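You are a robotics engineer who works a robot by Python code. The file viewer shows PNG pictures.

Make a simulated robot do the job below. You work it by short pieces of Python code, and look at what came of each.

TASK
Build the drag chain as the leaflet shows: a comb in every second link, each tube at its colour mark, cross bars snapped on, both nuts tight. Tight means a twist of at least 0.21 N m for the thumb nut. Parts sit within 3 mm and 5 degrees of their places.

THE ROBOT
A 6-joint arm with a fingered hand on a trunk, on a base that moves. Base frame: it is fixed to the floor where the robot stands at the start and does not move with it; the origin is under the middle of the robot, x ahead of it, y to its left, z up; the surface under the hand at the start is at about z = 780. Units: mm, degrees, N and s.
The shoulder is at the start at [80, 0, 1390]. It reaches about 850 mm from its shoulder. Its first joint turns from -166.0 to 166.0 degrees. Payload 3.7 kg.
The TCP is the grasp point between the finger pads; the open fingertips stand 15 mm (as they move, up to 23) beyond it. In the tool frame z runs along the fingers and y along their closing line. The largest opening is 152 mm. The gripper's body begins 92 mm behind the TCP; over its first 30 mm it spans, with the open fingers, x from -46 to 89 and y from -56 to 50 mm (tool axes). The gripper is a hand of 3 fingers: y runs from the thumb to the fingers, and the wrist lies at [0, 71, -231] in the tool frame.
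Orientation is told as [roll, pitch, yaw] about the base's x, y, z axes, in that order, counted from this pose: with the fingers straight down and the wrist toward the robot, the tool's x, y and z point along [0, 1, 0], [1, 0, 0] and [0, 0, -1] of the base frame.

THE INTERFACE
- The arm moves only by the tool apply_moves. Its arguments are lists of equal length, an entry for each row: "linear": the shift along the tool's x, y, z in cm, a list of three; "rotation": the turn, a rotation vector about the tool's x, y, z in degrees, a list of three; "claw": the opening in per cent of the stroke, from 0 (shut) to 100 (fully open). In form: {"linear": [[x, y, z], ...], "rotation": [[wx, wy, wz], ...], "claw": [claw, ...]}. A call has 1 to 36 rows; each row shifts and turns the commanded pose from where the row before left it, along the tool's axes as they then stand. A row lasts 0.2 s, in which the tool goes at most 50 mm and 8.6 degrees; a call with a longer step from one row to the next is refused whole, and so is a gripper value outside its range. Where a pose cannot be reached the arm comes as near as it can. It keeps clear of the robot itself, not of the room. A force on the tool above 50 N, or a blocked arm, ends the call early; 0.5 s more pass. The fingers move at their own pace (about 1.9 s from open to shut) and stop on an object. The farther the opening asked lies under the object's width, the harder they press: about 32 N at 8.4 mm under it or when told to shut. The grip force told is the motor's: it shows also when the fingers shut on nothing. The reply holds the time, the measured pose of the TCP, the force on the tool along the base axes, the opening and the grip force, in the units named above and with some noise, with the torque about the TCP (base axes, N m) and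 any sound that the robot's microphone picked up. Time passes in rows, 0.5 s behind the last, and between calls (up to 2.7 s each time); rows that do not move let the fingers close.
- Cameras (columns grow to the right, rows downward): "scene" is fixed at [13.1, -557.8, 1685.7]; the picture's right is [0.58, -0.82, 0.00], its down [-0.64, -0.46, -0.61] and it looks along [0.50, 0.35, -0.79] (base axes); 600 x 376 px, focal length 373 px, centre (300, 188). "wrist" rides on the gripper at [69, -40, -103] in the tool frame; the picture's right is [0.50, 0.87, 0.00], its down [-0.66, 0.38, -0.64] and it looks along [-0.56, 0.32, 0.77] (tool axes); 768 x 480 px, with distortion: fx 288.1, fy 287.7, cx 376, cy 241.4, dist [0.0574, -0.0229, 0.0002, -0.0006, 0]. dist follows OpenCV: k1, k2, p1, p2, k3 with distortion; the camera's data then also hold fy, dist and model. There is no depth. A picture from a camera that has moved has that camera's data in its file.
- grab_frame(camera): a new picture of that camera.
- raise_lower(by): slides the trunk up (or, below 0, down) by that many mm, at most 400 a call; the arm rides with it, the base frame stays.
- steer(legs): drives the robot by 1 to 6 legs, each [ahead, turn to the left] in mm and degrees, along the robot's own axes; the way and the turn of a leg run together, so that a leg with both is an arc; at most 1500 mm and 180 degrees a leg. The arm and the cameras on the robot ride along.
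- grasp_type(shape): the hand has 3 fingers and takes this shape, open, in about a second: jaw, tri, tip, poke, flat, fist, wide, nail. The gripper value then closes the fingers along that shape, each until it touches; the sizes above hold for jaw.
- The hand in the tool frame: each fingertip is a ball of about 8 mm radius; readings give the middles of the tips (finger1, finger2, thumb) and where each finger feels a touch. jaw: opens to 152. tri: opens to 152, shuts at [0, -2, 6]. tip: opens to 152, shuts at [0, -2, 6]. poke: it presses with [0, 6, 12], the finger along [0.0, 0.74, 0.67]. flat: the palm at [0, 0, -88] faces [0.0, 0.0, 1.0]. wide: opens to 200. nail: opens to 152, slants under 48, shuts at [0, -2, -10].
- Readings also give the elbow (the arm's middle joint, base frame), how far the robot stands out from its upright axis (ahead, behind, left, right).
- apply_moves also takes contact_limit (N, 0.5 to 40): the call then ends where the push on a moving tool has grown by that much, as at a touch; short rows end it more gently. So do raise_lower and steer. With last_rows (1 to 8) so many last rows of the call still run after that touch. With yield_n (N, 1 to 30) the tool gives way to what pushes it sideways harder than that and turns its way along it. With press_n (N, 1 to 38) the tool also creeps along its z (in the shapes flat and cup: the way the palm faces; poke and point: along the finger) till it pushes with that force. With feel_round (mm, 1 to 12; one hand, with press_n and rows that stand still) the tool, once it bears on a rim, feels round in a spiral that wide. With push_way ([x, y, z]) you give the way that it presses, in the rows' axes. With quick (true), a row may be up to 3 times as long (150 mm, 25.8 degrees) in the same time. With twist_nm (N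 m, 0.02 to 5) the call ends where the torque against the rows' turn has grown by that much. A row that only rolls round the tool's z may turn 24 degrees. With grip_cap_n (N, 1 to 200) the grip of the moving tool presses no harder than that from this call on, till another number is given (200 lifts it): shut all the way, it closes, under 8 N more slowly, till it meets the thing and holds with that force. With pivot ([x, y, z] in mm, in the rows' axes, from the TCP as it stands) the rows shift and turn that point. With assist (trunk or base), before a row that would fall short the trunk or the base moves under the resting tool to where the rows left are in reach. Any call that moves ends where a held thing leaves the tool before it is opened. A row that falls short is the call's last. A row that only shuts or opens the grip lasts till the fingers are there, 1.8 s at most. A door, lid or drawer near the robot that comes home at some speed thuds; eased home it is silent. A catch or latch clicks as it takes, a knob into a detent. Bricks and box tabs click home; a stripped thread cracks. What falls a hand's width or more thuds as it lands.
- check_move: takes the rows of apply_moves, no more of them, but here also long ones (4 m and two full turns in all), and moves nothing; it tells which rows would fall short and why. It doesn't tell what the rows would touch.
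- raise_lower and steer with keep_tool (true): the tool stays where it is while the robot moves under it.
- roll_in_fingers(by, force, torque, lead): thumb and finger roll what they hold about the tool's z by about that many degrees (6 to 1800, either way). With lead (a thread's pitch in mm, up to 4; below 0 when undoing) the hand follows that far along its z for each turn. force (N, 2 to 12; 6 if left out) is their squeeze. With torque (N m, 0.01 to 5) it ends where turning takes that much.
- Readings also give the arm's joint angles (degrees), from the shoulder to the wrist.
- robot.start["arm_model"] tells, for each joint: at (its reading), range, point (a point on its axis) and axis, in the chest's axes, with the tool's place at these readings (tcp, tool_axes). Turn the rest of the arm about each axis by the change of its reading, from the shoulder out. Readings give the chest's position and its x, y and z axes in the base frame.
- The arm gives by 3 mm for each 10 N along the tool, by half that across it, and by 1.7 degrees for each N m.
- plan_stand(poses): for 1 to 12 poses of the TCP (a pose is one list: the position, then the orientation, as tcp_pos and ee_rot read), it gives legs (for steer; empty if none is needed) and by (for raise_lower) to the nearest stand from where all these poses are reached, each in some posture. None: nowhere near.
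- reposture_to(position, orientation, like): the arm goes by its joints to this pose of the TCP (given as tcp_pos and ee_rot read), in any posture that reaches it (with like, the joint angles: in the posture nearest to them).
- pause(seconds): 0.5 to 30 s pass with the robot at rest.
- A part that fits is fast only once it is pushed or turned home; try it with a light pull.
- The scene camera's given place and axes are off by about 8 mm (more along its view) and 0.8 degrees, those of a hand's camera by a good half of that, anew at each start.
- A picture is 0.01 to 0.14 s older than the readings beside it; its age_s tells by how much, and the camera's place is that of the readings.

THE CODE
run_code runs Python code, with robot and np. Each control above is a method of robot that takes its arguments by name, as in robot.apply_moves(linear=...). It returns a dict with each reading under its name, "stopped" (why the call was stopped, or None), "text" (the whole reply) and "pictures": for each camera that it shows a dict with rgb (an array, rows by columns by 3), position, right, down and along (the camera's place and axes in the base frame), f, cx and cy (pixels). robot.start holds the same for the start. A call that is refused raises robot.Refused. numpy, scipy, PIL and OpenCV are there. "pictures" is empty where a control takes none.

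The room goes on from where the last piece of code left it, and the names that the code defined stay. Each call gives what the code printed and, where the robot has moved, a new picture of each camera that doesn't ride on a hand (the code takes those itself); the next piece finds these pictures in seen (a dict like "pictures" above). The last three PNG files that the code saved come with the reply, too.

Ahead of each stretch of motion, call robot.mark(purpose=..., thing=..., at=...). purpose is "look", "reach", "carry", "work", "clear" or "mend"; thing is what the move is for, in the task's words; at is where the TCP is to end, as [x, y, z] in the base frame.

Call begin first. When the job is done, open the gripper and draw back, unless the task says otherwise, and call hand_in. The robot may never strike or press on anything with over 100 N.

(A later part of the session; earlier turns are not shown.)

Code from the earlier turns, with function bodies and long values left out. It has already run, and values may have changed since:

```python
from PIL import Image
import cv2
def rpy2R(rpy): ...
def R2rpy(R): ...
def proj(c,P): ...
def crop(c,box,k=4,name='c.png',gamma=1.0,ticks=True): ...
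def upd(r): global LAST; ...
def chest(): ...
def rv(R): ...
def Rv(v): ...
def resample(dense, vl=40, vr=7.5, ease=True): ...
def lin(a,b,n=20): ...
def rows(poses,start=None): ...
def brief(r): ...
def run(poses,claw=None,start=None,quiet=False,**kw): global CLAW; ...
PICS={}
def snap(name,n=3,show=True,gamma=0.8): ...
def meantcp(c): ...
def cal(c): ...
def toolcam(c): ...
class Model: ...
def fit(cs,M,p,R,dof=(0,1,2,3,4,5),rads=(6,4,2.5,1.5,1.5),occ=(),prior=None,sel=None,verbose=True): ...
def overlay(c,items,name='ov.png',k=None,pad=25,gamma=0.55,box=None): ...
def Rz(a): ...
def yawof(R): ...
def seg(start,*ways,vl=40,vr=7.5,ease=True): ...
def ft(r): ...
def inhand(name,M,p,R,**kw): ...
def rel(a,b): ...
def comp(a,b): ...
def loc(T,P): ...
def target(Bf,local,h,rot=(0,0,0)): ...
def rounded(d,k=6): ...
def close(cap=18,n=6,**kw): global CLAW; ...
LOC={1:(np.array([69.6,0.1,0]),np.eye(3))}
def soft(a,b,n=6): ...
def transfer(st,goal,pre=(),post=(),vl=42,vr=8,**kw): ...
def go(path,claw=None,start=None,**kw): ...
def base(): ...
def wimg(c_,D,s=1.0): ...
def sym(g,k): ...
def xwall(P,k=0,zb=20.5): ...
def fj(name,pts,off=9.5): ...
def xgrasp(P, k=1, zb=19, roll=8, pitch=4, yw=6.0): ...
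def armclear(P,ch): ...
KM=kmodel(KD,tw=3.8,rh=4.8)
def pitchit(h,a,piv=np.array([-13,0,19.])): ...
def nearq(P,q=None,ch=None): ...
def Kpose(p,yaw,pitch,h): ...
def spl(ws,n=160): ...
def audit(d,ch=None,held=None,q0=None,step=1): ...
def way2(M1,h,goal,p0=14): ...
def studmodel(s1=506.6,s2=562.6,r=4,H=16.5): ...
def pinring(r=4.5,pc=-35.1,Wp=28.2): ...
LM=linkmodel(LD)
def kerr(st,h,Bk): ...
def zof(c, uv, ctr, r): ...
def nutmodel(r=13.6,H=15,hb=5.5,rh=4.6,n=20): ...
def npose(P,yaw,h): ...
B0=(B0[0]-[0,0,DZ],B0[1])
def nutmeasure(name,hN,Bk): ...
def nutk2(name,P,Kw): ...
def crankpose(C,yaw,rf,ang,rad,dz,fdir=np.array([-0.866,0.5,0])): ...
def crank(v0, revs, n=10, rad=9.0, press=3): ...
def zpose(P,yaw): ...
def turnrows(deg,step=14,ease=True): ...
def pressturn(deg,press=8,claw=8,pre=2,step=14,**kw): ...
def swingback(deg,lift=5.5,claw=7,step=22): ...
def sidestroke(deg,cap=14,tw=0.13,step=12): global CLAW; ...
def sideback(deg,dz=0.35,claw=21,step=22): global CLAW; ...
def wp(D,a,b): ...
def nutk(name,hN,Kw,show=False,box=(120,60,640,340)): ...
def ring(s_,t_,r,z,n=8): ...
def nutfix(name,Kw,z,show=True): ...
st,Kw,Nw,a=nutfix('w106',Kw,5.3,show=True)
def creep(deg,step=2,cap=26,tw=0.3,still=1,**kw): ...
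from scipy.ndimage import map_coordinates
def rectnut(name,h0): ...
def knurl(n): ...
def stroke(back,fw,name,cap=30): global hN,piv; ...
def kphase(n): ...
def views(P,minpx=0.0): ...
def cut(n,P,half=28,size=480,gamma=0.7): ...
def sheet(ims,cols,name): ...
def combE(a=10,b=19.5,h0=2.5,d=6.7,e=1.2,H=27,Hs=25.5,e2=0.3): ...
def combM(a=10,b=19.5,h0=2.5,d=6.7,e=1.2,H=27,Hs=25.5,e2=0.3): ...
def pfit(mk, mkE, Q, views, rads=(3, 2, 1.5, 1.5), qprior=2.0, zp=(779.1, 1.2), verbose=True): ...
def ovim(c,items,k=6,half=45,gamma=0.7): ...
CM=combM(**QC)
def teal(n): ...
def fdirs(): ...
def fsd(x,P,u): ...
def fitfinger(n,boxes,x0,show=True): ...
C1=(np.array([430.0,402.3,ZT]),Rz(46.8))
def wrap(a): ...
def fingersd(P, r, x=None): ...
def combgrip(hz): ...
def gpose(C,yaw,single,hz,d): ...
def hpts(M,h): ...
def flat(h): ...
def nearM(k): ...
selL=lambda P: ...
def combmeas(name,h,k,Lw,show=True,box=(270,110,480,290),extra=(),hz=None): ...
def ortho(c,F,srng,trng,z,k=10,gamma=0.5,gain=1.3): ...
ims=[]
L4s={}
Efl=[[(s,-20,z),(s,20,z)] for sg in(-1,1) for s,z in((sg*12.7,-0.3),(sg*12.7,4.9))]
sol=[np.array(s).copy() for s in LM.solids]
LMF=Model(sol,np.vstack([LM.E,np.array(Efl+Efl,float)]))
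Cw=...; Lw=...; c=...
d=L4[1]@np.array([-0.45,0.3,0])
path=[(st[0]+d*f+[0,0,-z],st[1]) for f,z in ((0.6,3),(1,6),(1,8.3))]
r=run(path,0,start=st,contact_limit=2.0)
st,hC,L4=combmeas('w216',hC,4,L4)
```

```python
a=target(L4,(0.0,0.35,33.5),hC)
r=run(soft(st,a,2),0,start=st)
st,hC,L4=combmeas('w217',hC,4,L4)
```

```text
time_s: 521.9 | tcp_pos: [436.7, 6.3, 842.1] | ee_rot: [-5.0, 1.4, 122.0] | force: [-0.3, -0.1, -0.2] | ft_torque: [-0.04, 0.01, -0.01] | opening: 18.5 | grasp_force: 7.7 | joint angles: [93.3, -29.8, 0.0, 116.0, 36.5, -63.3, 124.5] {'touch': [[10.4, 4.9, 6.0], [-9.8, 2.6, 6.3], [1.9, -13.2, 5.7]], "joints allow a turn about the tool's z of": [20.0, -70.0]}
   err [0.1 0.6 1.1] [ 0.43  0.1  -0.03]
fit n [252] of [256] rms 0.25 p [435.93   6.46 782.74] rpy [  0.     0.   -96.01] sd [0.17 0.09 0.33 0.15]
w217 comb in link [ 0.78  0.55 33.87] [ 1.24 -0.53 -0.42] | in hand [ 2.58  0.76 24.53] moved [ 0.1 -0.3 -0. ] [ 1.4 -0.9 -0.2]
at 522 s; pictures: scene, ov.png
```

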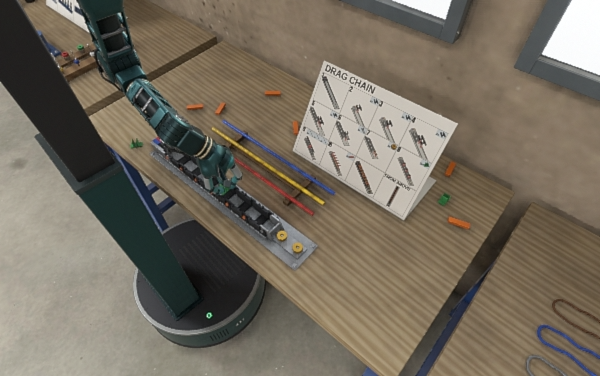

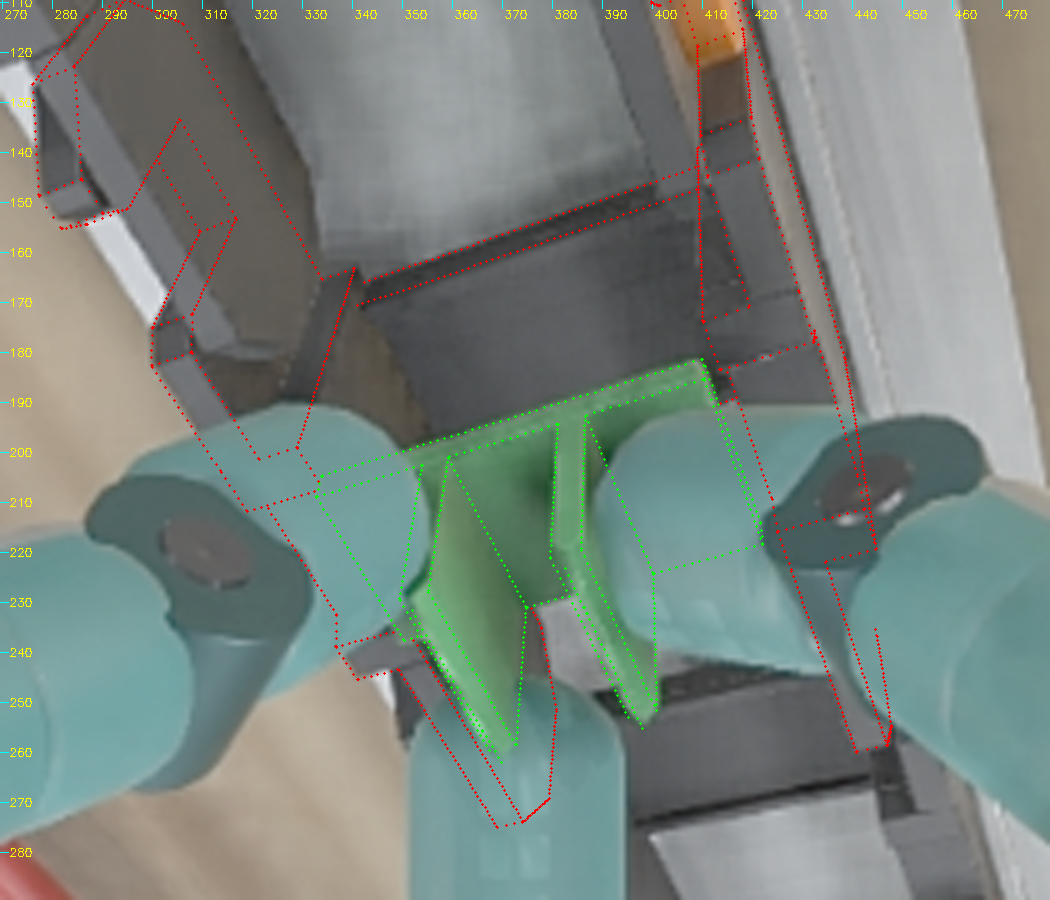

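```python
d=L4[1]@np.array([-0.7,-0.35,0])
path=[(st[0]+d*f+[0,0,-z],st[1]) for f,z in ((1,2),(1,5),(1,8.6))]
r=run(path,0,start=st,contact_limit=2.0); ft(r)
st,hC,L4=combmeas('w218',hC,4,L4)
```

```text
time_s: 523.0 | tcp_pos: [437.4, 6.5, 833.0] | ee_rot: [-5.0, 1.4, 121.9] | force: [0.7, 0.7, -0.2] | ft_torque: [0.01, -0.02, -0.01] | opening: 19.1 | grasp_force: 7.2 | joint angles: [93.8, -29.6, 0.0, 113.9, 37.2, -62.1, 122.8] {'touch': [[10.0, 5.0, 5.6], [-10.7, 3.2, 6.3], [1.8, -11.3, 6.2]], "joints allow a turn about the tool's z of": [20.0, -80.0]}
   err [0.8 0.  0.3] [ 0.05  0.02 -0.08]
  tips [[15.0, 8.1, 6.5], [-14.3, 8.0, 5.5], [0.3, -18.4, 5.3]] touch [[10.0, 5.0, 5.6], [-10.7, 3.2, 6.3], [1.8, -11.3, 6.2]] grip 7.2 open 19.1
fit n [243] of [249] rms 0.24 p [437.08   5.97 782.63] rpy [  0.    0.  -96.2] sd [0.17 0.09 0.31 0.13]
w218 comb in link [-0.16 -0.16 25.27] [ 2.42 -0.61 -1.04] | in hand [ 2.19  0.64 24.52] moved [-0.4 -0.1 -0. ] [ 1.1 -0.1 -0.7]
at 523 s; pictures: scene, ov.png
```

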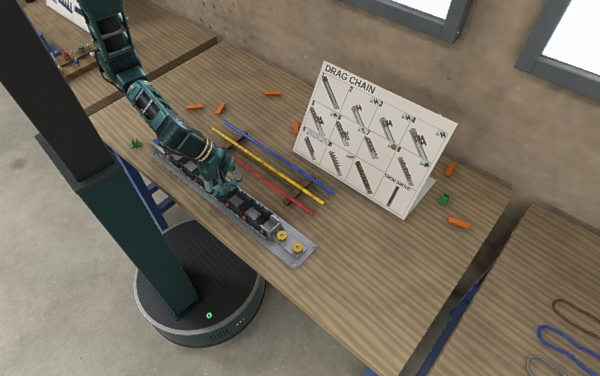

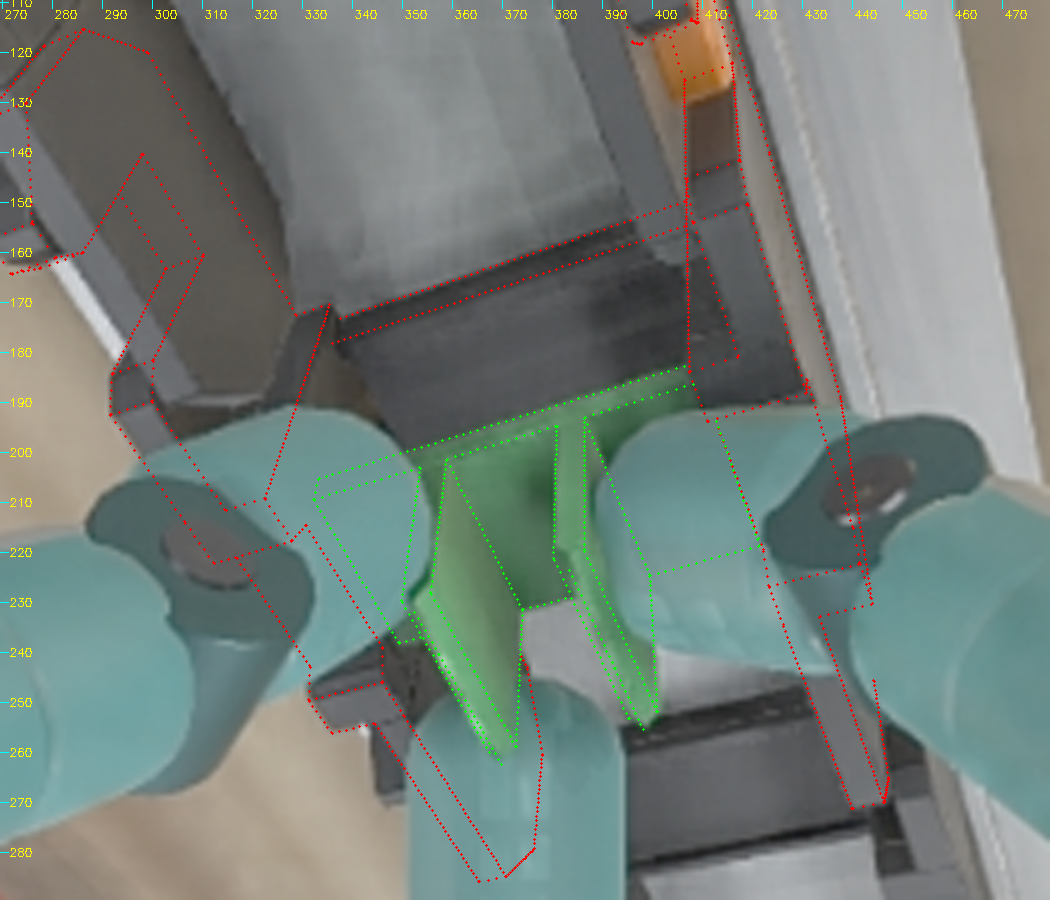

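```python
robot.mark(purpose='clear',thing='comb',at=(st[0]+[0,0,25]).round(1).tolist())
r=upd(robot.apply_moves(linear=[[0,0,0]]*2,rotation=[[0,0,0]]*2,claw=[20,20])); CLAW=20; brief(r); ft(r)
def seated(name,k,Lw,flip=False,box=(270,110,480,290),z0=3.0):
    snap(name,5,show=False); c=cal(name); C=comp(Lw,(np.array([0,0,z0]),Rz(180 if flip else 0)))
    nb=[(LM,*comp(Lw,rel(LOC[k],LOC[j]))) for j in (k-1,k+1) if j in LOC]
    Lw=fit(c,LMF,*Lw,dof=(0,1,2,5),rads=(3,2,1.5,1.5),occ=[(CM,*C)]+nb,prior=[3,3,1,1,1,0.5],sel=selL)
    C=fit(c,CM,*C,rads=(5,3,2,1.5),occ=[(LM,*Lw)]+nb,prior=[3,2,1.5,3,8,4]); a=rel(Lw,C); print('comb in link',a[0].round(2),rv(a[1]@Rz(180 if flip else 0)).round(1))
    overlay(c,[(LMF,*Lw),(CM,*C)],'ov.png',k=5,gamma=0.55,box=box); crop(c,box,5,'a1.png',gamma=0.55); return Lw,a
L4,a=seated('w219',4,L4)
```

```text
time_s: 524.4 | tcp_pos: [437.4, 6.5, 833.2] | ee_rot: [-5.0, 1.4, 122.0] | force: [-0.7, 0.0, -0.4] | ft_torque: [0.0, 0.01, -0.05] | opening: 28.6 | grasp_force: 0.1 | joint angles: [93.8, -29.6, 0.0, 114.0, 37.2, -62.1, 122.8] {'mean force': [-0.03, 0.13, -0.12], "joints allow a turn about the tool's z of": [20.0, -80.0]}
  tips [[20.6, 11.2, 5.9], [-20.5, 10.8, 6.2], [0.6, -23.9, 6.7]] touch None grip 0.1 open 28.6
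fit n [290] of [294] rms 0.23 p [437.55   5.9  782.77] rpy [  0.     0.   -96.13] sd [0.16 0.08 0.29 0.13]
fit n [214] of [227] rms 0.26 p [437.51   6.21 785.76] rpy [  0.01   0.65 -95.64] sd [0.51 0.3  0.8  0.4  1.12 0.48]
comb in link [-0.3  -0.07  2.99] [0.  0.6 0.5]
at 524 s; pictures: scene, ov.png, a1.png
```

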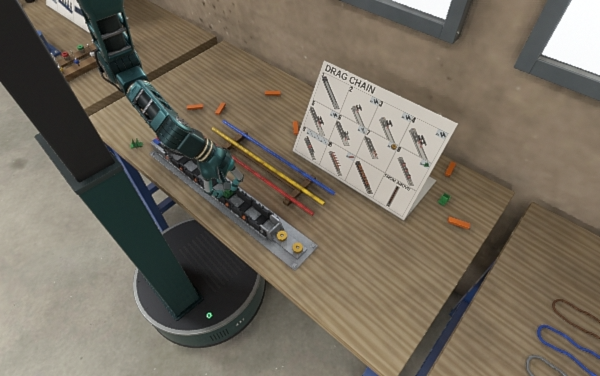

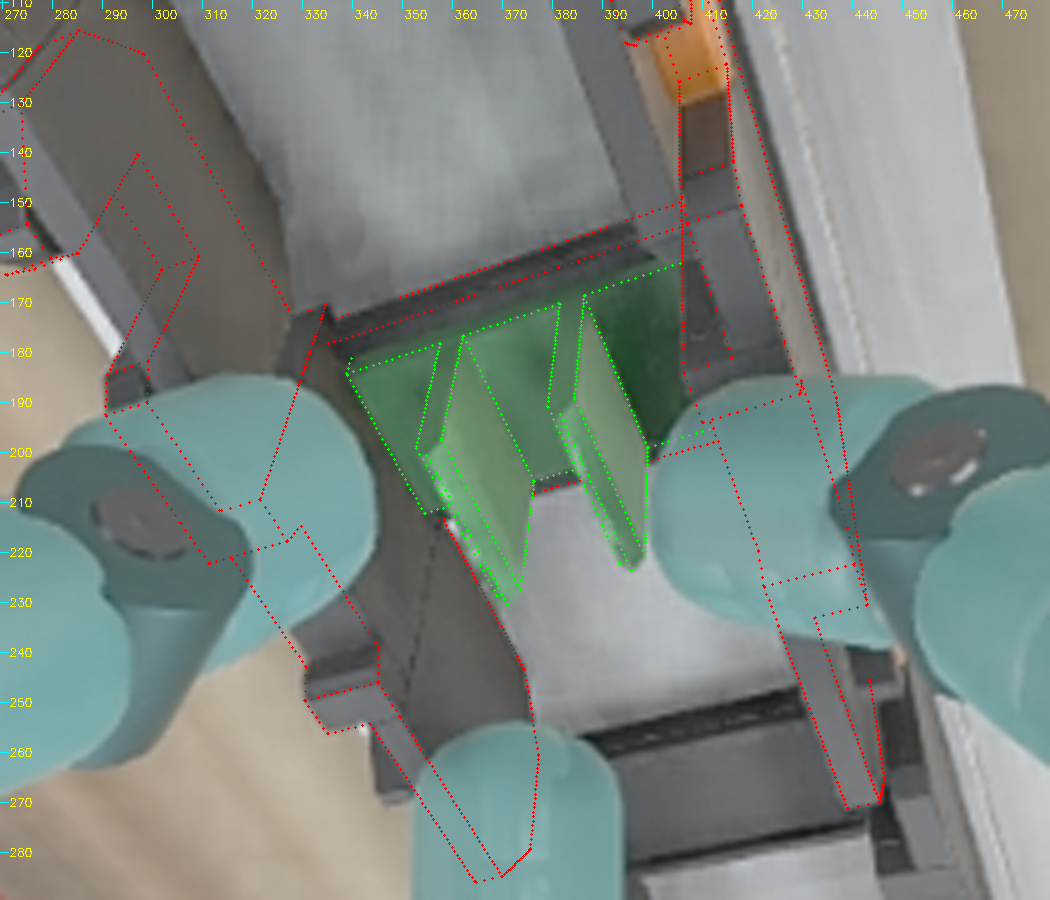

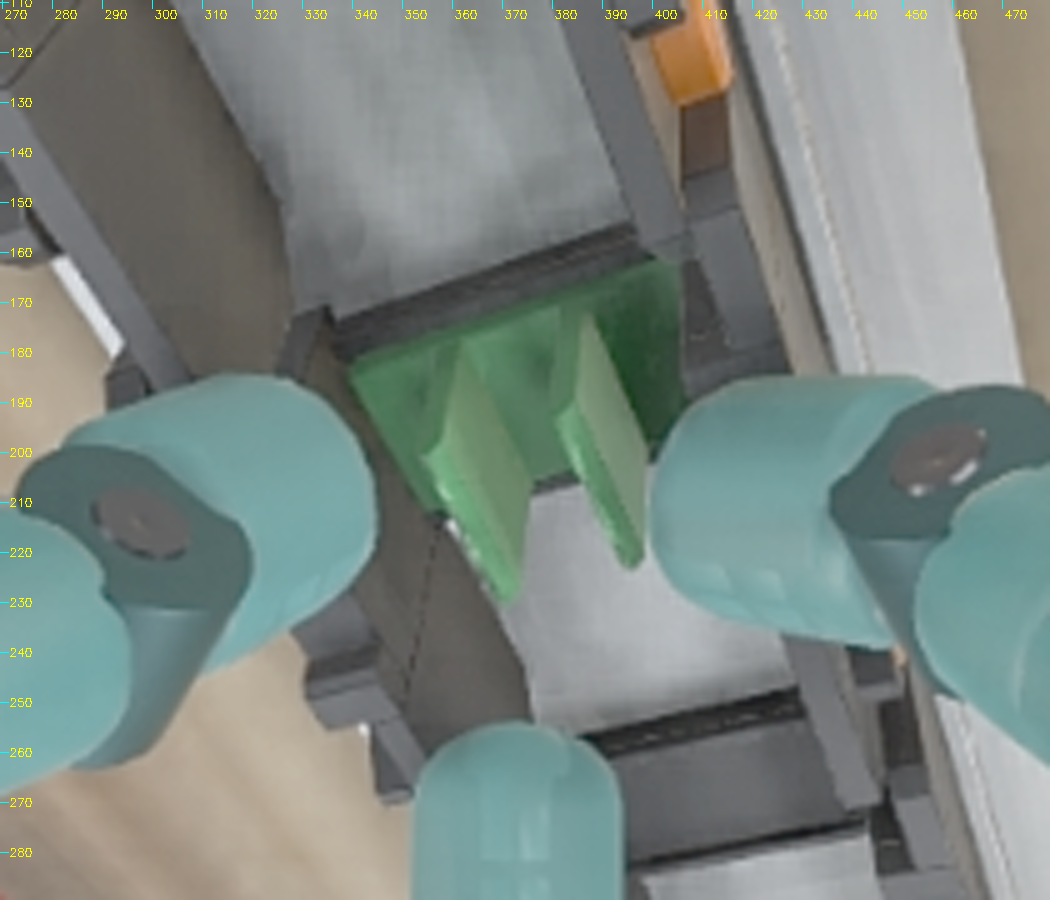

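```python
COMB={4:a}
st=meantcp(PICS['w219'])
G=gpose(C1,yawof(C1[1])-90,'thumb',25.3,3.0); hov=(G[0]+[0,0,40],G[1]); print(R2rpy(G[1]))
path=transfer(st,hov,pre=[(st[0]+[0,0,22],st[1])],post=[(hov[0]+[0,0,20],hov[1])],zmin=842,lmin=50)
Q=audit([st]+path); print([p[0].round().tolist() for p in path[::3]])
```

```text
[  0.    0.  -43.2]
low z [834, 846, 848, 847, 846, 844, 843, 843, 843, 843, 842, 842, 842, 843, 844] leaf 222.0 wall 461.0 elbow z 1100.0 tilt 10.0 q [-79. -40. 115.  29. -82. 110.] [ 93. -18. 127.  40. -65. 126.]
rows 28 feasible True
q min [-79. -40. 110.  29. -81. 107.] max [ 93. -18. 127.  40. -62. 125.] jump 7.3 leaf 222.0 wall 461.0 low [812, 843, 848, 847, 845, 844, 843, 843, 843, 842, 842, 842, 843, 843, 826]
[[439.0, 9.0, 852.0], [465.0, 55.0, 868.0], [482.0, 103.0, 868.0], [490.0, 150.0, 866.0], [490.0, 193.0, 865.0], [486.0, 234.0, 864.0], [478.0, 277.0, 864.0], [465.0, 324.0, 864.0], [444.0, 377.0, 864.0], [432.0, 400.0, 844.0]]
at 524 s; pictures: none, as the robot has not moved
```

```python
robot.mark(purpose='reach',thing='comb',at=G[0].round(1).tolist())
r=go(path,list(np.minimum(20+np.arange(len(path))*1.0,28)),start=st)
snap('w220',4); c=cal('w220'); C1=fit(c,CM,*C1,dof=(0,1,2,5),rads=(8,5,2.5,1.5),prior=[5,5,1.5,1,1,3]); overlay(c,[(CM,*C1)],'ov.png',k=6,gamma=0.8)
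```

```text
would fall short: row 9, 10, 11, 12, 13, 14, 15, 16, 17, 18, 19, 20, 21, 22, 23, 24, 25, 26, 27, 28 (row 9: the arm would meet the robot's body; short by 15.0 mm and 7.0 degrees; another posture of the arm reaches the last pose; with assist the robot looks for a place from which the rows are in reach)
fingertips at the last pose, as now bent (base frame): [[453.0, 408.0, 838.0], [425.0, 379.0, 838.0], [414.0, 417.0, 838.0]]
Traceback (most recent call last):
  File "code226", line 2, in <module>
    r=go(path,list(np.minimum(20+np.arange(len(path))*1.0,28)),start=st)
  File "code59", line 29, in go
    if 'every row is in reach' not in t: print(t); raise Exception('not in reach')
                                                   ^^^^^^^^^^^^^^^^^^^^^^^^^^^^^^^
Exception: not in reach
at 524 s; pictures: scene
```

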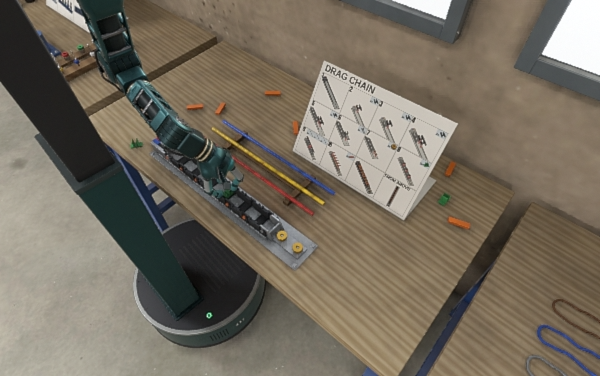

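```python
def arcpath(a,b,bulge=60,zc=868,up=22,dn=20,turn=None,vl=42,vr=8,side=None):
    ch=chest(); sh=(ch[0]+ch[1]@[80,0,0])[:2]; hd=base()[2]
    pol=lambda P:(np.linalg.norm(P[:2]-sh),hd+wrap(np.degrees(np.arctan2(*(P[:2]-sh)[::-1]))-hd))
    (r0,a0),(r1,a1)=pol(a[0]),pol(b[0]); e0,e1=R2rpy(a[1]),R2rpy(b[1])
    dy=wrap(e1[2]-e0[2]-(a1-a0))+(a1-a0) if turn is None else turn
    a2=(a[0]+[0,0,up],a[1]); b2=(b[0]+[0,0,dn],b[1]); d=lin(a,a2,max(2,int(up/4)))
    for f in np.linspace(0,1,81)[1:]:
        r_=r0+(r1-r0)*f+bulge*np.sin(np.pi*f); an=np.radians(a0+(a1-a0)*f); z0=a2[0][2]+(b2[0][2]-a2[0][2])*f; w=min(1,f/0.1,(1-f)/0.1); w=np.sin(w*np.pi/2)
        d.append((np.r_[sh+r_*np.array([np.cos(an),np.sin(an)]),z0+max(zc-z0,0)*w],rpy2R([e0[0]+(e1[0]-e0[0])*f,e0[1]+(e1[1]-e0[1])*f,e0[2]+dy*f])))
    d+=lin(b2,b,max(2,int(dn/4)))[1:]; path=resample(rounded(d,3),vl,vr)
    x,y=path[-2],path[-1]; return path[:-1]+[(x[0]+(y[0]-x[0])*f,x[1]@Rv(rv(x[1].T@y[1])*f)) for f in (0.75,1)]
def chk(path,st):
    L,Wr=rows(path if len(path)<=36 else path[1::2],st); return robot.check_move(linear=L,rotation=Wr,claw=[CLAW]*len(L))['text'].split('\n')[0][:300]
for bl in (0,30,60):
    path=arcpath(st,hov,bl); print(bl,len(path),chk(path,st)); audit([st]+path)
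```

```text
0 27 would fall short: row 8, 9, 10, 11, 12, 13, 14, 15, 16, 17, 18, 19, 20, 21, 22, 23, 24, 25, 26, 27 (row 8: the arm would meet the robot's body; short by 22.0 mm and 7.0 degrees; another posture of the arm reaches the last pose; with assist the robot looks for a place from which the rows are in reach
q min [-79. -30. 110.  35. -82. 107.] max [ 93. -18. 121.  38. -62. 127.] jump 7.2 leaf 145.0 wall 355.0 low [812, 843, 848, 848, 848, 848, 848, 849, 849, 849, 849, 850, 849, 831]
30 27 would fall short: row 10, 11, 12, 13, 14, 15, 16, 17, 18, 19, 20, 21, 22, 23 (row 10: the arm would meet the robot's body; short by 18.0 mm and 6.0 degrees; another posture of the arm reaches the last pose; with assist the robot looks for a place from which the rows are in reach)
q min [-79. -30. 110.  34. -82. 107.] max [ 93. -18. 121.  38. -62. 128.] jump 7.9 leaf 122.0 wall 326.0 low [812, 843, 848, 848, 848, 848, 848, 849, 849, 849, 849, 850, 849, 831]
60 27 every row is in reach
q min [-79. -30. 110.  33. -82. 107.] max [ 93. -14. 120.  38. -62. 131.] jump 8.5 leaf 99.0 wall 296.0 low [812, 843, 848, 848, 848, 848, 848, 849, 849, 849, 849, 850, 849, 831]
at 524 s; pictures: scene
```

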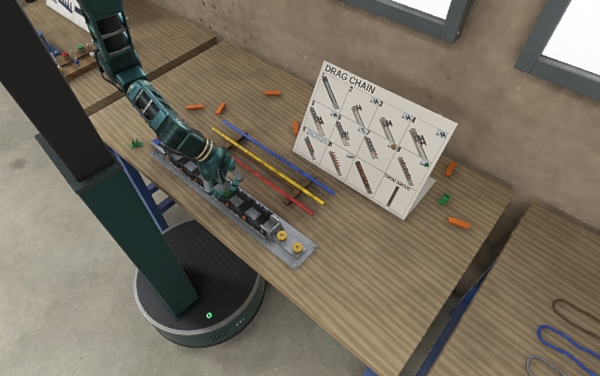

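```python
path=arcpath(st,hov,75)
r=go(path,list(np.minimum(20+np.arange(len(path))*1.0,28)),start=st)
snap('w220',4); c=cal('w220'); C1=fit(c,CM,*C1,dof=(0,1,2,5),rads=(8,5,2.5,1.5),prior=[5,5,1.5,1,1,3]); overlay(c,[(CM,*C1)],'ov.png',k=6,gamma=0.8)
```

```text
time_s: 530.1 | tcp_pos: [431.1, 401.8, 843.6] | ee_rot: [0.0, -0.5, -43.2] | force: [-0.4, 0.5, 0.1] | ft_torque: [0.01, -0.02, 0.0] | opening: 40.6 | grasp_force: 0.0 | joint angles: [-80.4, -17.8, 0.0, 109.9, 37.2, -78.0, 108.4] {"joints allow a turn about the tool's z of": [40.0, -60.0]}
   err [-1.1  1.6 -0.8] [-0.34 -0.36 -0.  ]
fit n [303] of [307] rms 0.24 p [426.86 401.6  778.38] rpy [ 0.    0.   46.92] sd [0.31 0.17 0.71 0.34]
at 530 s; pictures: scene, w220.png, ov.png
```

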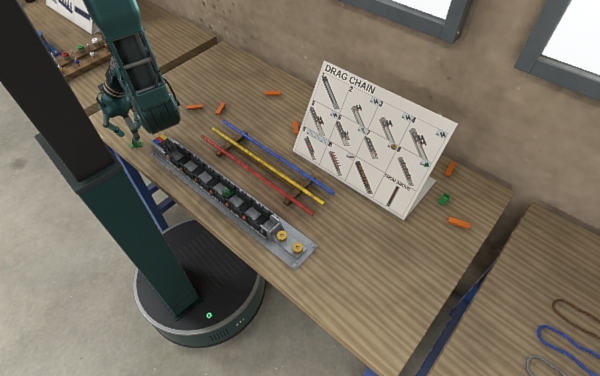

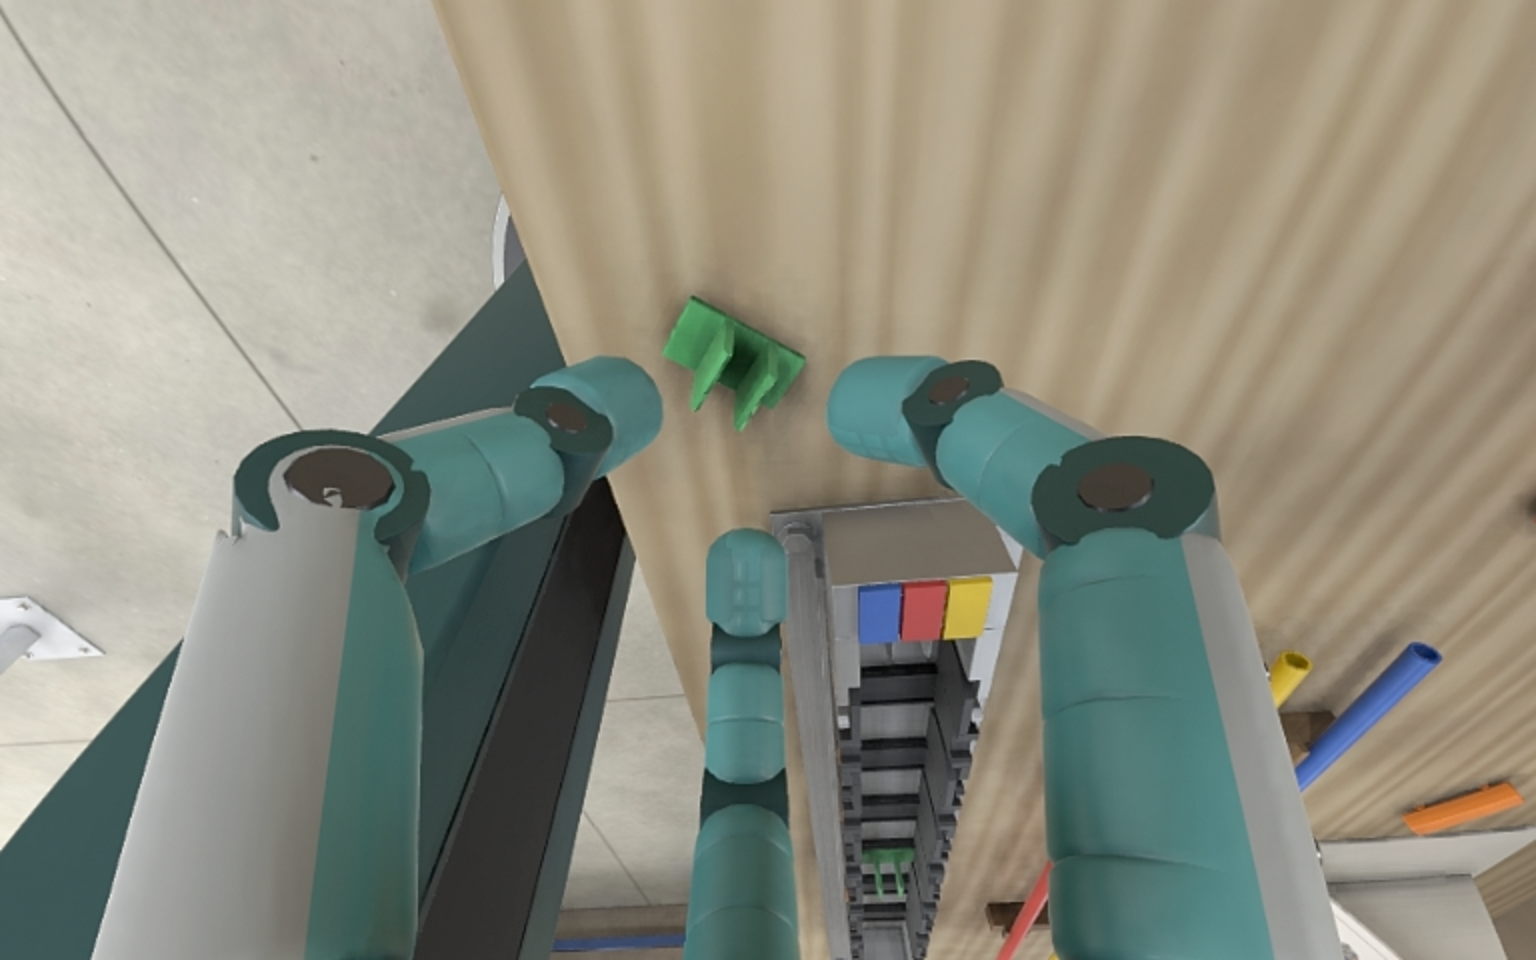

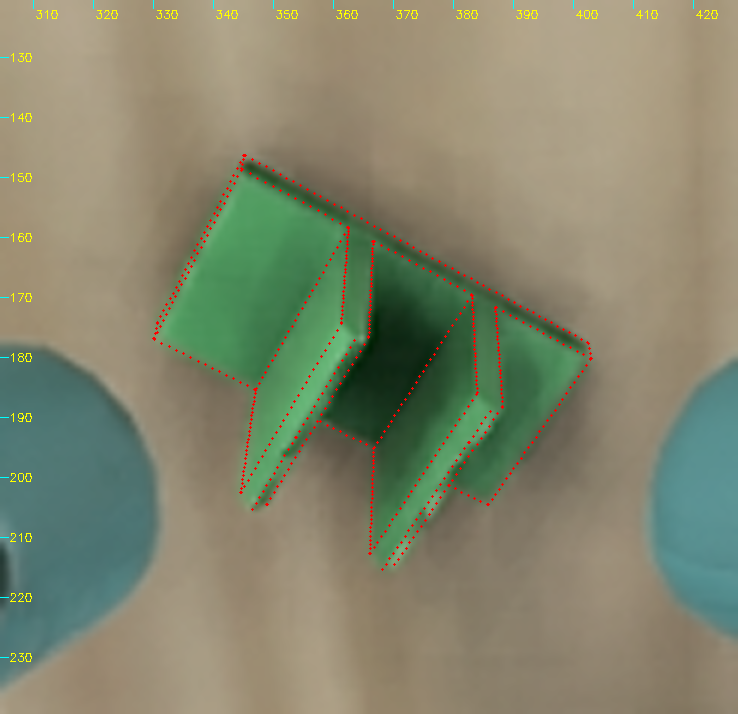

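```python
def grabcomb(C,yawoff,single,name,st,d=2.5,hz=26.3):
    G=gpose(C,yawof(C[1])+yawoff,single,hz,d)
    path=seg(st,(G[0]+[0,0,22],G[1]),G,vl=14,vr=3)
    r=go(path,list(np.linspace(28,21,len(path))),start=st)
    snap(name,4,show=False); c=cal(name); st=meantcp(PICS[name]); C=fit(c,CM,*C,dof=(0,1,2,5),rads=(5,3,2,1.5),prior=[5,5,1.5,1,1,3])
    a=rel(C,st); e=rel(C,G); print('tcp in comb',a[0].round(2),'want',e[0].round(2))
    if np.abs(a[0]-e[0]).max()>2: raise Exception('off')
    r=close(7,n=3)
    snap(name+'g',4,show=False); st=meantcp(PICS[name+'g']); h=inhand(name+'g',CM,*rel(st,C),rads=(6,4,2.5,1.5),prior=[3,3,0.4,2,2,4]); Cw=comp(st,h); print(Cw[0].round(1),rv(C[1].T@Cw[1]).round(1))
    overlay(toolcam(PICS[name+'g']),[(CM,*h)],'ov.png',k=5,gamma=0.8,box=(280,150,470,310)); return st,h
st,hC=grabcomb(C1,-90,'thumb','w221',meantcp(PICS['w220']))
```

```text
time_s: 531.5 | tcp_pos: [427.7, 399.4, 804.8] | ee_rot: [0.1, 0.1, -42.9] | force: [-0.6, 0.9, -0.5] | ft_torque: [0.0, 0.03, -0.02] | opening: 30.3 | grasp_force: 0.1 | joint angles: [-80.2, -17.5, 0.0, 101.0, 39.4, -71.4, 102.4] {"joints allow a turn about the tool's z of": [40.0, -70.0]}
   err [-1.  -0.5  0.1] [0.14 0.   0.18]
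fit n [192] of [224] rms 0.31 p [425.66 402.2  779.07] rpy [ 0.    0.   45.84] sd [0.38 0.22 0.63 0.67]
tcp in comb [-0.88 -3.77 25.48] want [ 0.45 -3.78 25.61]
time_s: 532.9 | tcp_pos: [427.8, 399.5, 804.9] | ee_rot: [0.1, 0.1, -42.9] | force: [-0.2, 0.0, 0.2] | ft_torque: [-0.01, 0.0, -0.01] | opening: 18.5 | grasp_force: 6.7 | joint angles: [-80.2, -17.4, 0.0, 101.1, 39.3, -71.4, 102.5] {'mean force': [0.08, -0.06, 0.12], 'touch': [[7.7, 5.9, 5.9], [-12.1, 5.2, 6.1], [0.5, -11.1, 6.2]], "joints allow a turn about the tool's z of": [40.0, -70.0]}
  tips [[13.8, 7.6, 5.5], [-15.9, 9.5, 6.0], [0.2, -18.2, 5.6]] touch [[7.7, 5.9, 5.9], [-12.1, 5.2, 6.1], [0.5, -11.1, 6.2]] grip 6.7 open 18.5
fit n [124] of [126] rms 0.28 p [-1.86 -2.29 25.54] rpy [178.48   0.41   3.32] sd [0.29 0.19 0.36 0.48 1.12 0.56]
[424.9 399.3 779.2] [-1.5 -0.4 -2.2]
at 533 s; pictures: scene, ov.png
```

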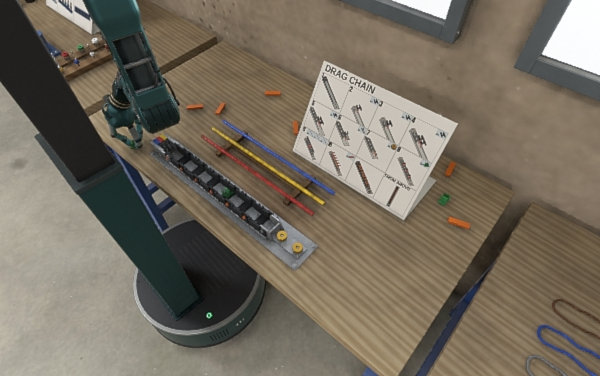

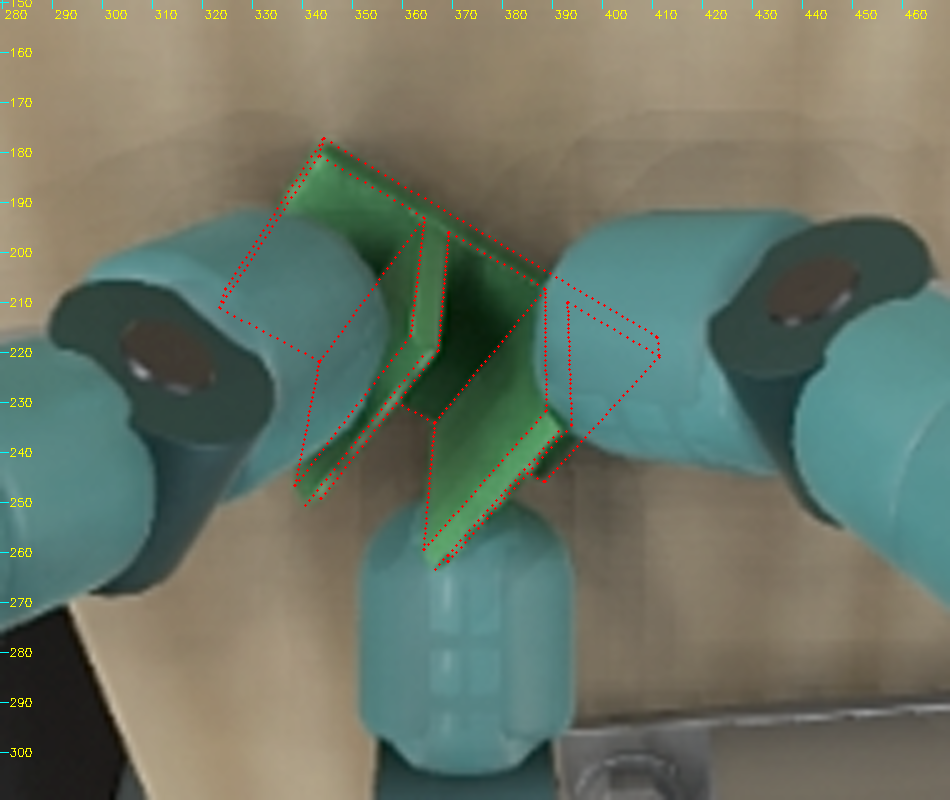

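```python
L6=comp(B0,LOC[6]); hC=(hC[0],hC[1]@Rv([0.7,0.2,0])); hov=target(L6,(0,0,42),hC); print(R2rpy(hov[1]))
path=arcpath(st,hov,25,zc=875,up=40,dn=18); print(chk(path,st)); Q=audit([st]+path,held=hpts(CM,hC))
robot.mark(purpose='carry',thing='comb',at=target(L6,(0,0,25),hC)[0].round(1).tolist())
r=go(path,0,start=st,grip_cap_n=7); ft(r)
st,hC,L6=combmeas('w222',hC,6,L6,extra=[(KM,*Kw)] if False else ())
```

```text
[ -0.16088726   0.83336611 177.02892496]
every row is in reach
q min [ -80.  -18.   92.   38. -102.   86.] max [ 90.   2. 115.  41. -71. 110.] jump 9.2 leaf 51.0 wall 258.0 low [779, 832, 849, 849, 849, 849, 849, 849, 849, 849, 849, 840, 825]
time_s: 538.2 | tcp_pos: [420.4, -131.7, 851.8] | ee_rot: [-0.3, 0.7, 177.2] | force: [0.1, 0.7, 0.3] | ft_torque: [0.02, 0.0, 0.0] | opening: 20.7 | grasp_force: 7.1 | joint angles: [90.1, 2.4, 0.0, 91.9, 40.7, -99.5, 86.0] {'touch': [[9.3, 6.5, 5.3], [-11.2, 3.3, 4.3], [-0.2, -11.0, 5.0]], "joints allow a turn about the tool's z of": [80.0, -30.0]}
   err [2.  1.7 1.5] [0.15 0.13 0.17]
  tips [[13.8, 7.6, 5.5], [-15.4, 8.3, 5.0], [0.5, -16.4, 4.6]] touch [[9.3, 6.5, 5.3], [-11.2, 3.3, 4.3], [-0.2, -11.0, 5.0]] grip 7.1 open 20.7
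fit n [330] of [381] rms 0.26 p [ 422.03 -130.81  783.18] rpy [  0.     0.   -96.32] sd [0.19 0.11 0.49 0.15]
w222 comb in link [-0.72  1.17 42.36] [ 0.3   0.59 -1.09] | in hand [-1.95 -2.66 25.54] moved [-0.1 -0.4 -0. ] [ 0.4  0.4 -1.3]
at 538 s; pictures: scene, ov.png
```

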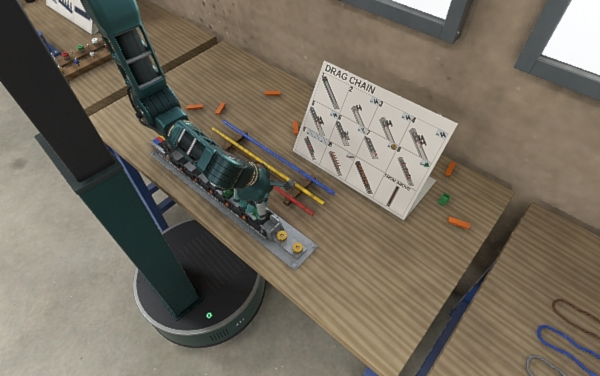

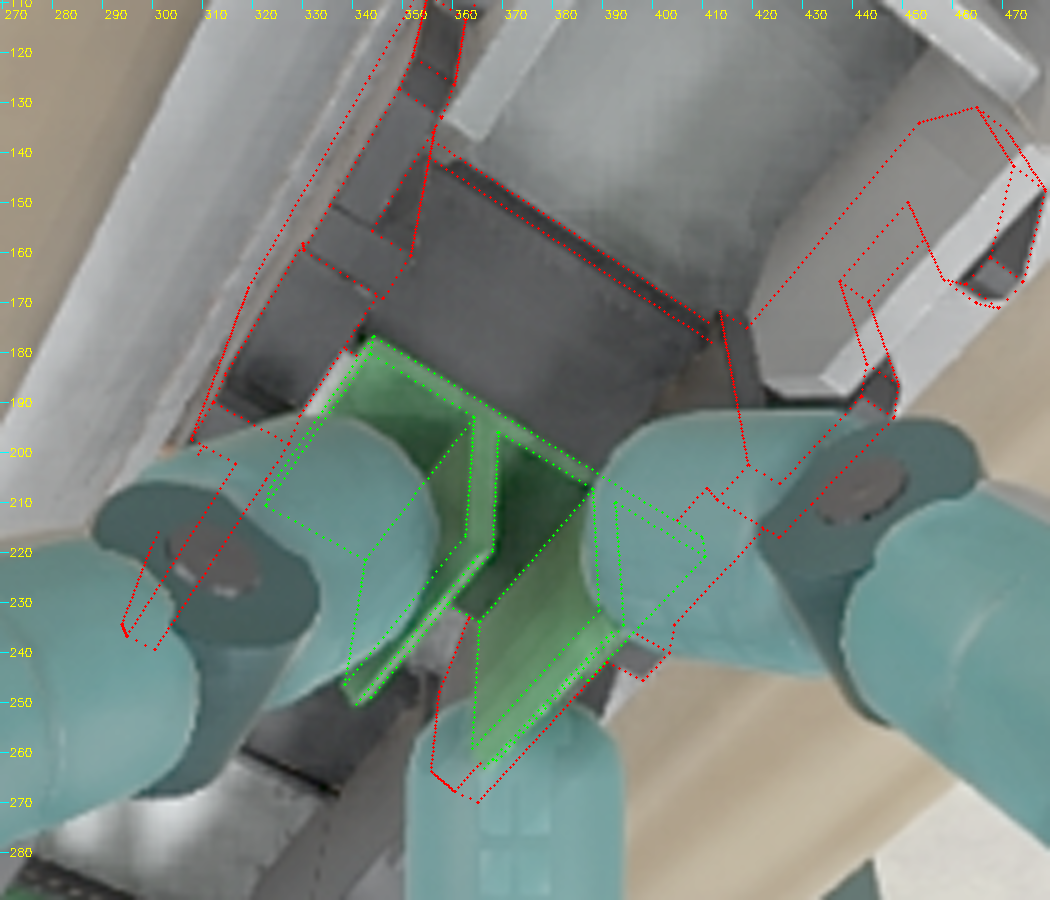

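```python
a=target(L6,(0,0,37),hC); b=target(L6,(0,0,35.8),hC)
r=run([a,b],0,start=st)
st,hC,L6=combmeas('w223',hC,6,L6)
```

```text
time_s: 539.1 | tcp_pos: [418.4, -132.9, 842.9] | ee_rot: [0.3, 0.1, 178.0] | force: [-0.4, -0.4, -0.5] | ft_torque: [0.0, -0.02, 0.0] | opening: 20.7 | grasp_force: 7.0 | joint angles: [89.9, 2.4, 0.0, 90.7, 40.0, -98.5, 84.3] {'touch': [[10.2, 5.3, 5.7], [-10.8, 3.4, 5.5], [-1.4, -11.7, 4.5]], "joints allow a turn about the tool's z of": [80.0, -30.0]}
   err [-0.7 -0.3 -1.6] [-0.08  0.31 -0.29]
fit n [310] of [352] rms 0.26 p [ 421.7  -132.04  782.84] rpy [  0.     0.   -96.46] sd [0.21 0.12 0.57 0.17]
w223 comb in link [ 0.23 -0.76 34.51] [-0.3   0.21 -0.47] | in hand [-2.   -2.65 25.53] moved [-0.1  0.  -0. ] [ 0.   0.3 -0.3]
at 539 s; pictures: scene, ov.png
```

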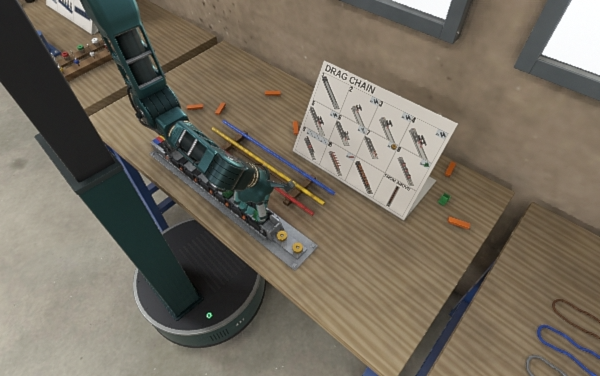

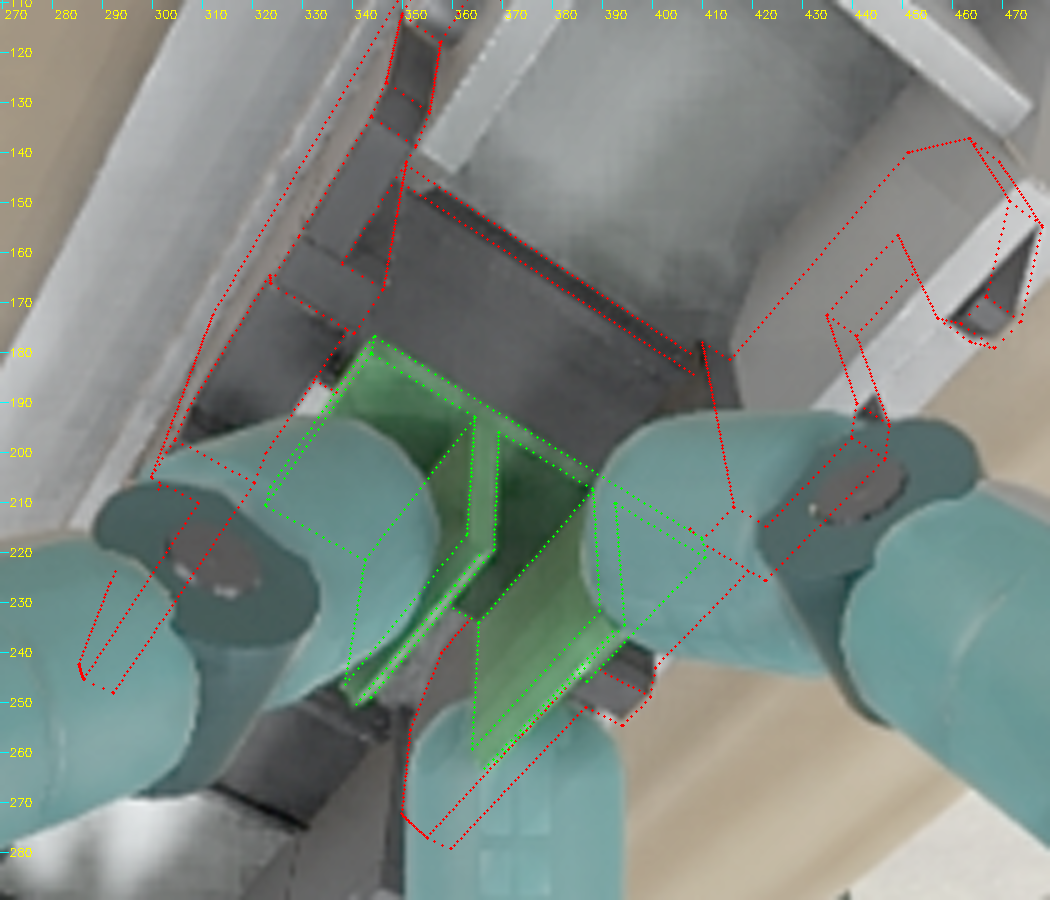

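```python
def sink(st,h,Lw,zt,bias=(0,0)):
    a=rel(Lw,comp(st,h))[0]; d=Lw[1]@np.array([bias[0]-a[0],bias[1]-a[1],0]); D=a[2]-zt
    path=[(st[0]+d+[0,0,-z],st[1]) for z in (min(1.0,D/3),D/2,D)]
    r=run(path,0,start=st,contact_limit=2.0); ft(r); return r
r=sink(st,hC,L6,24.5,(0,0.05))
st,hC,L6=combmeas('w224',hC,6,L6)
```

```text
time_s: 540.3 | tcp_pos: [418.2, -132.9, 840.8] | ee_rot: [0.2, 0.1, 178.0] | force: [-0.9, -0.2, 0.4] | ft_torque: [-0.02, 0.05, 0.0] | opening: 20.1 | grasp_force: 7.1 | joint angles: [89.8, 2.5, 0.0, 89.7, 39.9, -97.8, 83.8] {'stopped': "stopped in row 3: the force on the tool changed by as much as was asked; the commanded pose now lies on the row's line, as far along as the tool got", 'touch': [[8.2, 6.6, 6.5], [-11.5, 5.4, 5.9], [-1.0, -11.0, 5.1]], "joints allow a turn about the tool's z of": [80.0, -30.0], 'stopped in row 3': "the force on the tool changed by as much as was asked; the commanded pose now lies on the row's line, as far along as the tool got"}
   err [-0.8  0.9  7.9] [ 0.08 -0.03  0.05]
  tips [[13.8, 7.6, 5.5], [-15.9, 9.2, 6.5], [0.0, -16.4, 5.0]] touch [[8.2, 6.6, 6.5], [-11.5, 5.4, 5.9], [-1.0, -11.0, 5.1]] grip 7.1 open 20.1
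fit n [293] of [334] rms 0.3 p [ 421.29 -131.6   783.08] rpy [  0.     0.   -96.41] sd [0.22 0.14 0.55 0.18]
w224 comb in link [ 0.6   0.23 31.64] [ 2.53  0.22 -2.88] | in hand [-2.1  -2.82 25.51] moved [-0.1 -0.2 -0. ] [ 2.9 -0.  -2.4]
at 540 s; pictures: scene, ov.png
```

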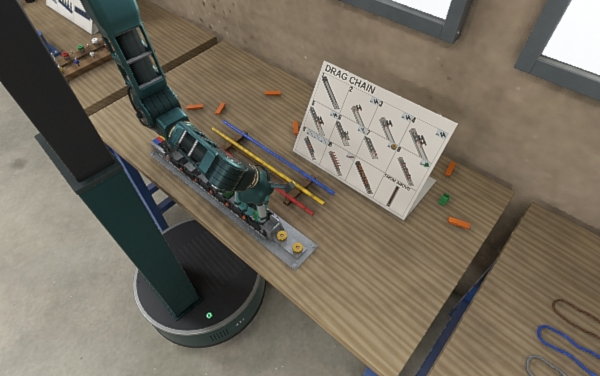

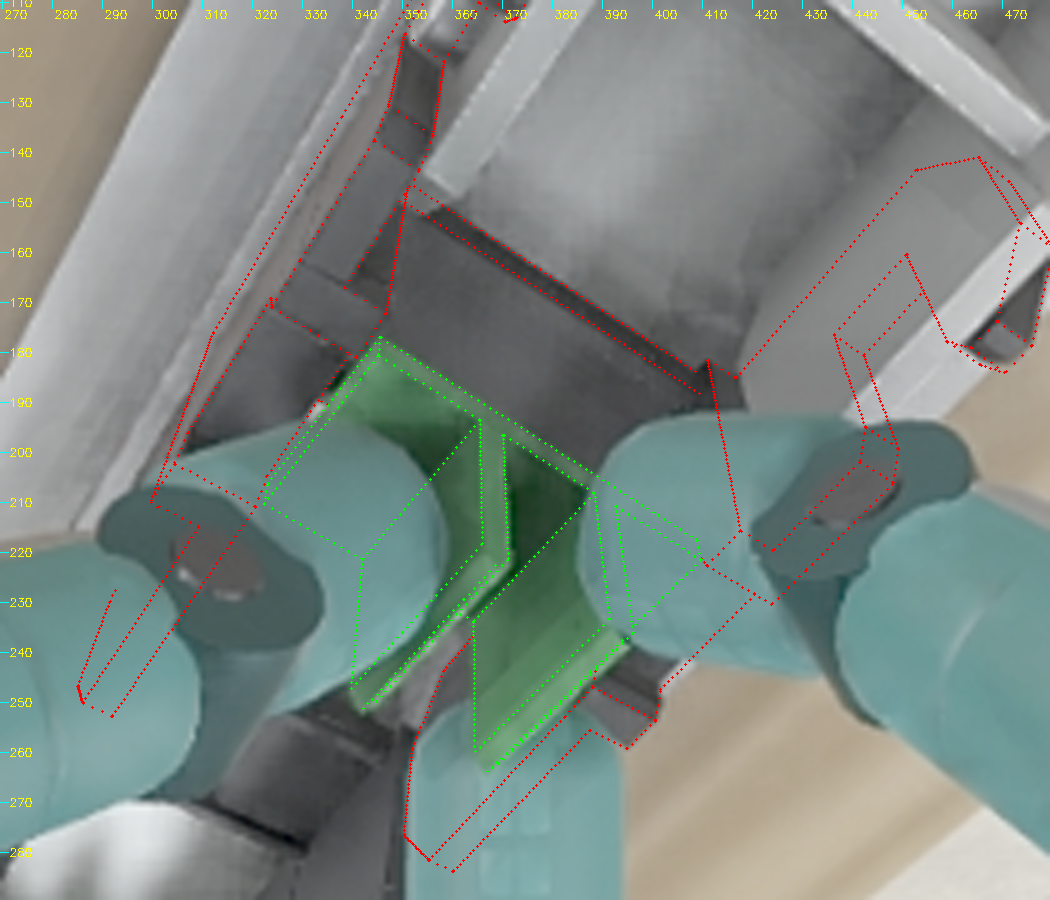

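```python
a=target(L6,(0.1,-0.55,31.8),hC,rot=(2.5,0,0)); b=target(L6,(0,-0.4,28.5),hC,rot=(2.0,0,0)); c_=target(L6,(0,-0.2,24.5),hC,rot=(1.0,0,0))
r=run([a,b,c_],0,start=st,contact_limit=2.5); ft(r)
st,hC,L6=combmeas('w225',hC,6,L6)
```

```text
time_s: 541.4 | tcp_pos: [419.0, -133.9, 832.8] | ee_rot: [0.6, -1.2, -179.1] | force: [-0.4, -0.3, 1.0] | ft_torque: [0.01, 0.01, -0.03] | opening: 19.7 | grasp_force: 6.4 | joint angles: [88.7, 2.8, 0.0, 88.3, 38.4, -97.6, 81.3] {'touch': [[8.1, 7.8, 6.6], [-11.8, 3.7, 6.4], [-0.9, -11.7, 5.1]], "joints allow a turn about the tool's z of": [80.0, -30.0]}
   err [ 0.  -0.3 -0.4] [-0.31 -0.29  0.04]
  tips [[13.8, 7.6, 5.5], [-15.9, 9.2, 6.5], [0.0, -16.4, 5.0]] touch [[8.1, 7.8, 6.6], [-11.8, 3.7, 6.4], [-0.9, -11.7, 5.1]] grip 6.4 open 19.7
fit n [280] of [312] rms 0.28 p [ 421.58 -131.44  782.75] rpy [  0.    0.  -96.6] sd [0.22 0.14 0.54 0.14]
w225 comb in link [ 0.83 -0.58 24.86] [-0.39 -1.21 -0.74] | in hand [-1.84 -2.23 25.53] moved [0.3 0.6 0. ] [-1.7 -1.  -1. ]
at 541 s; pictures: scene, ov.png
```

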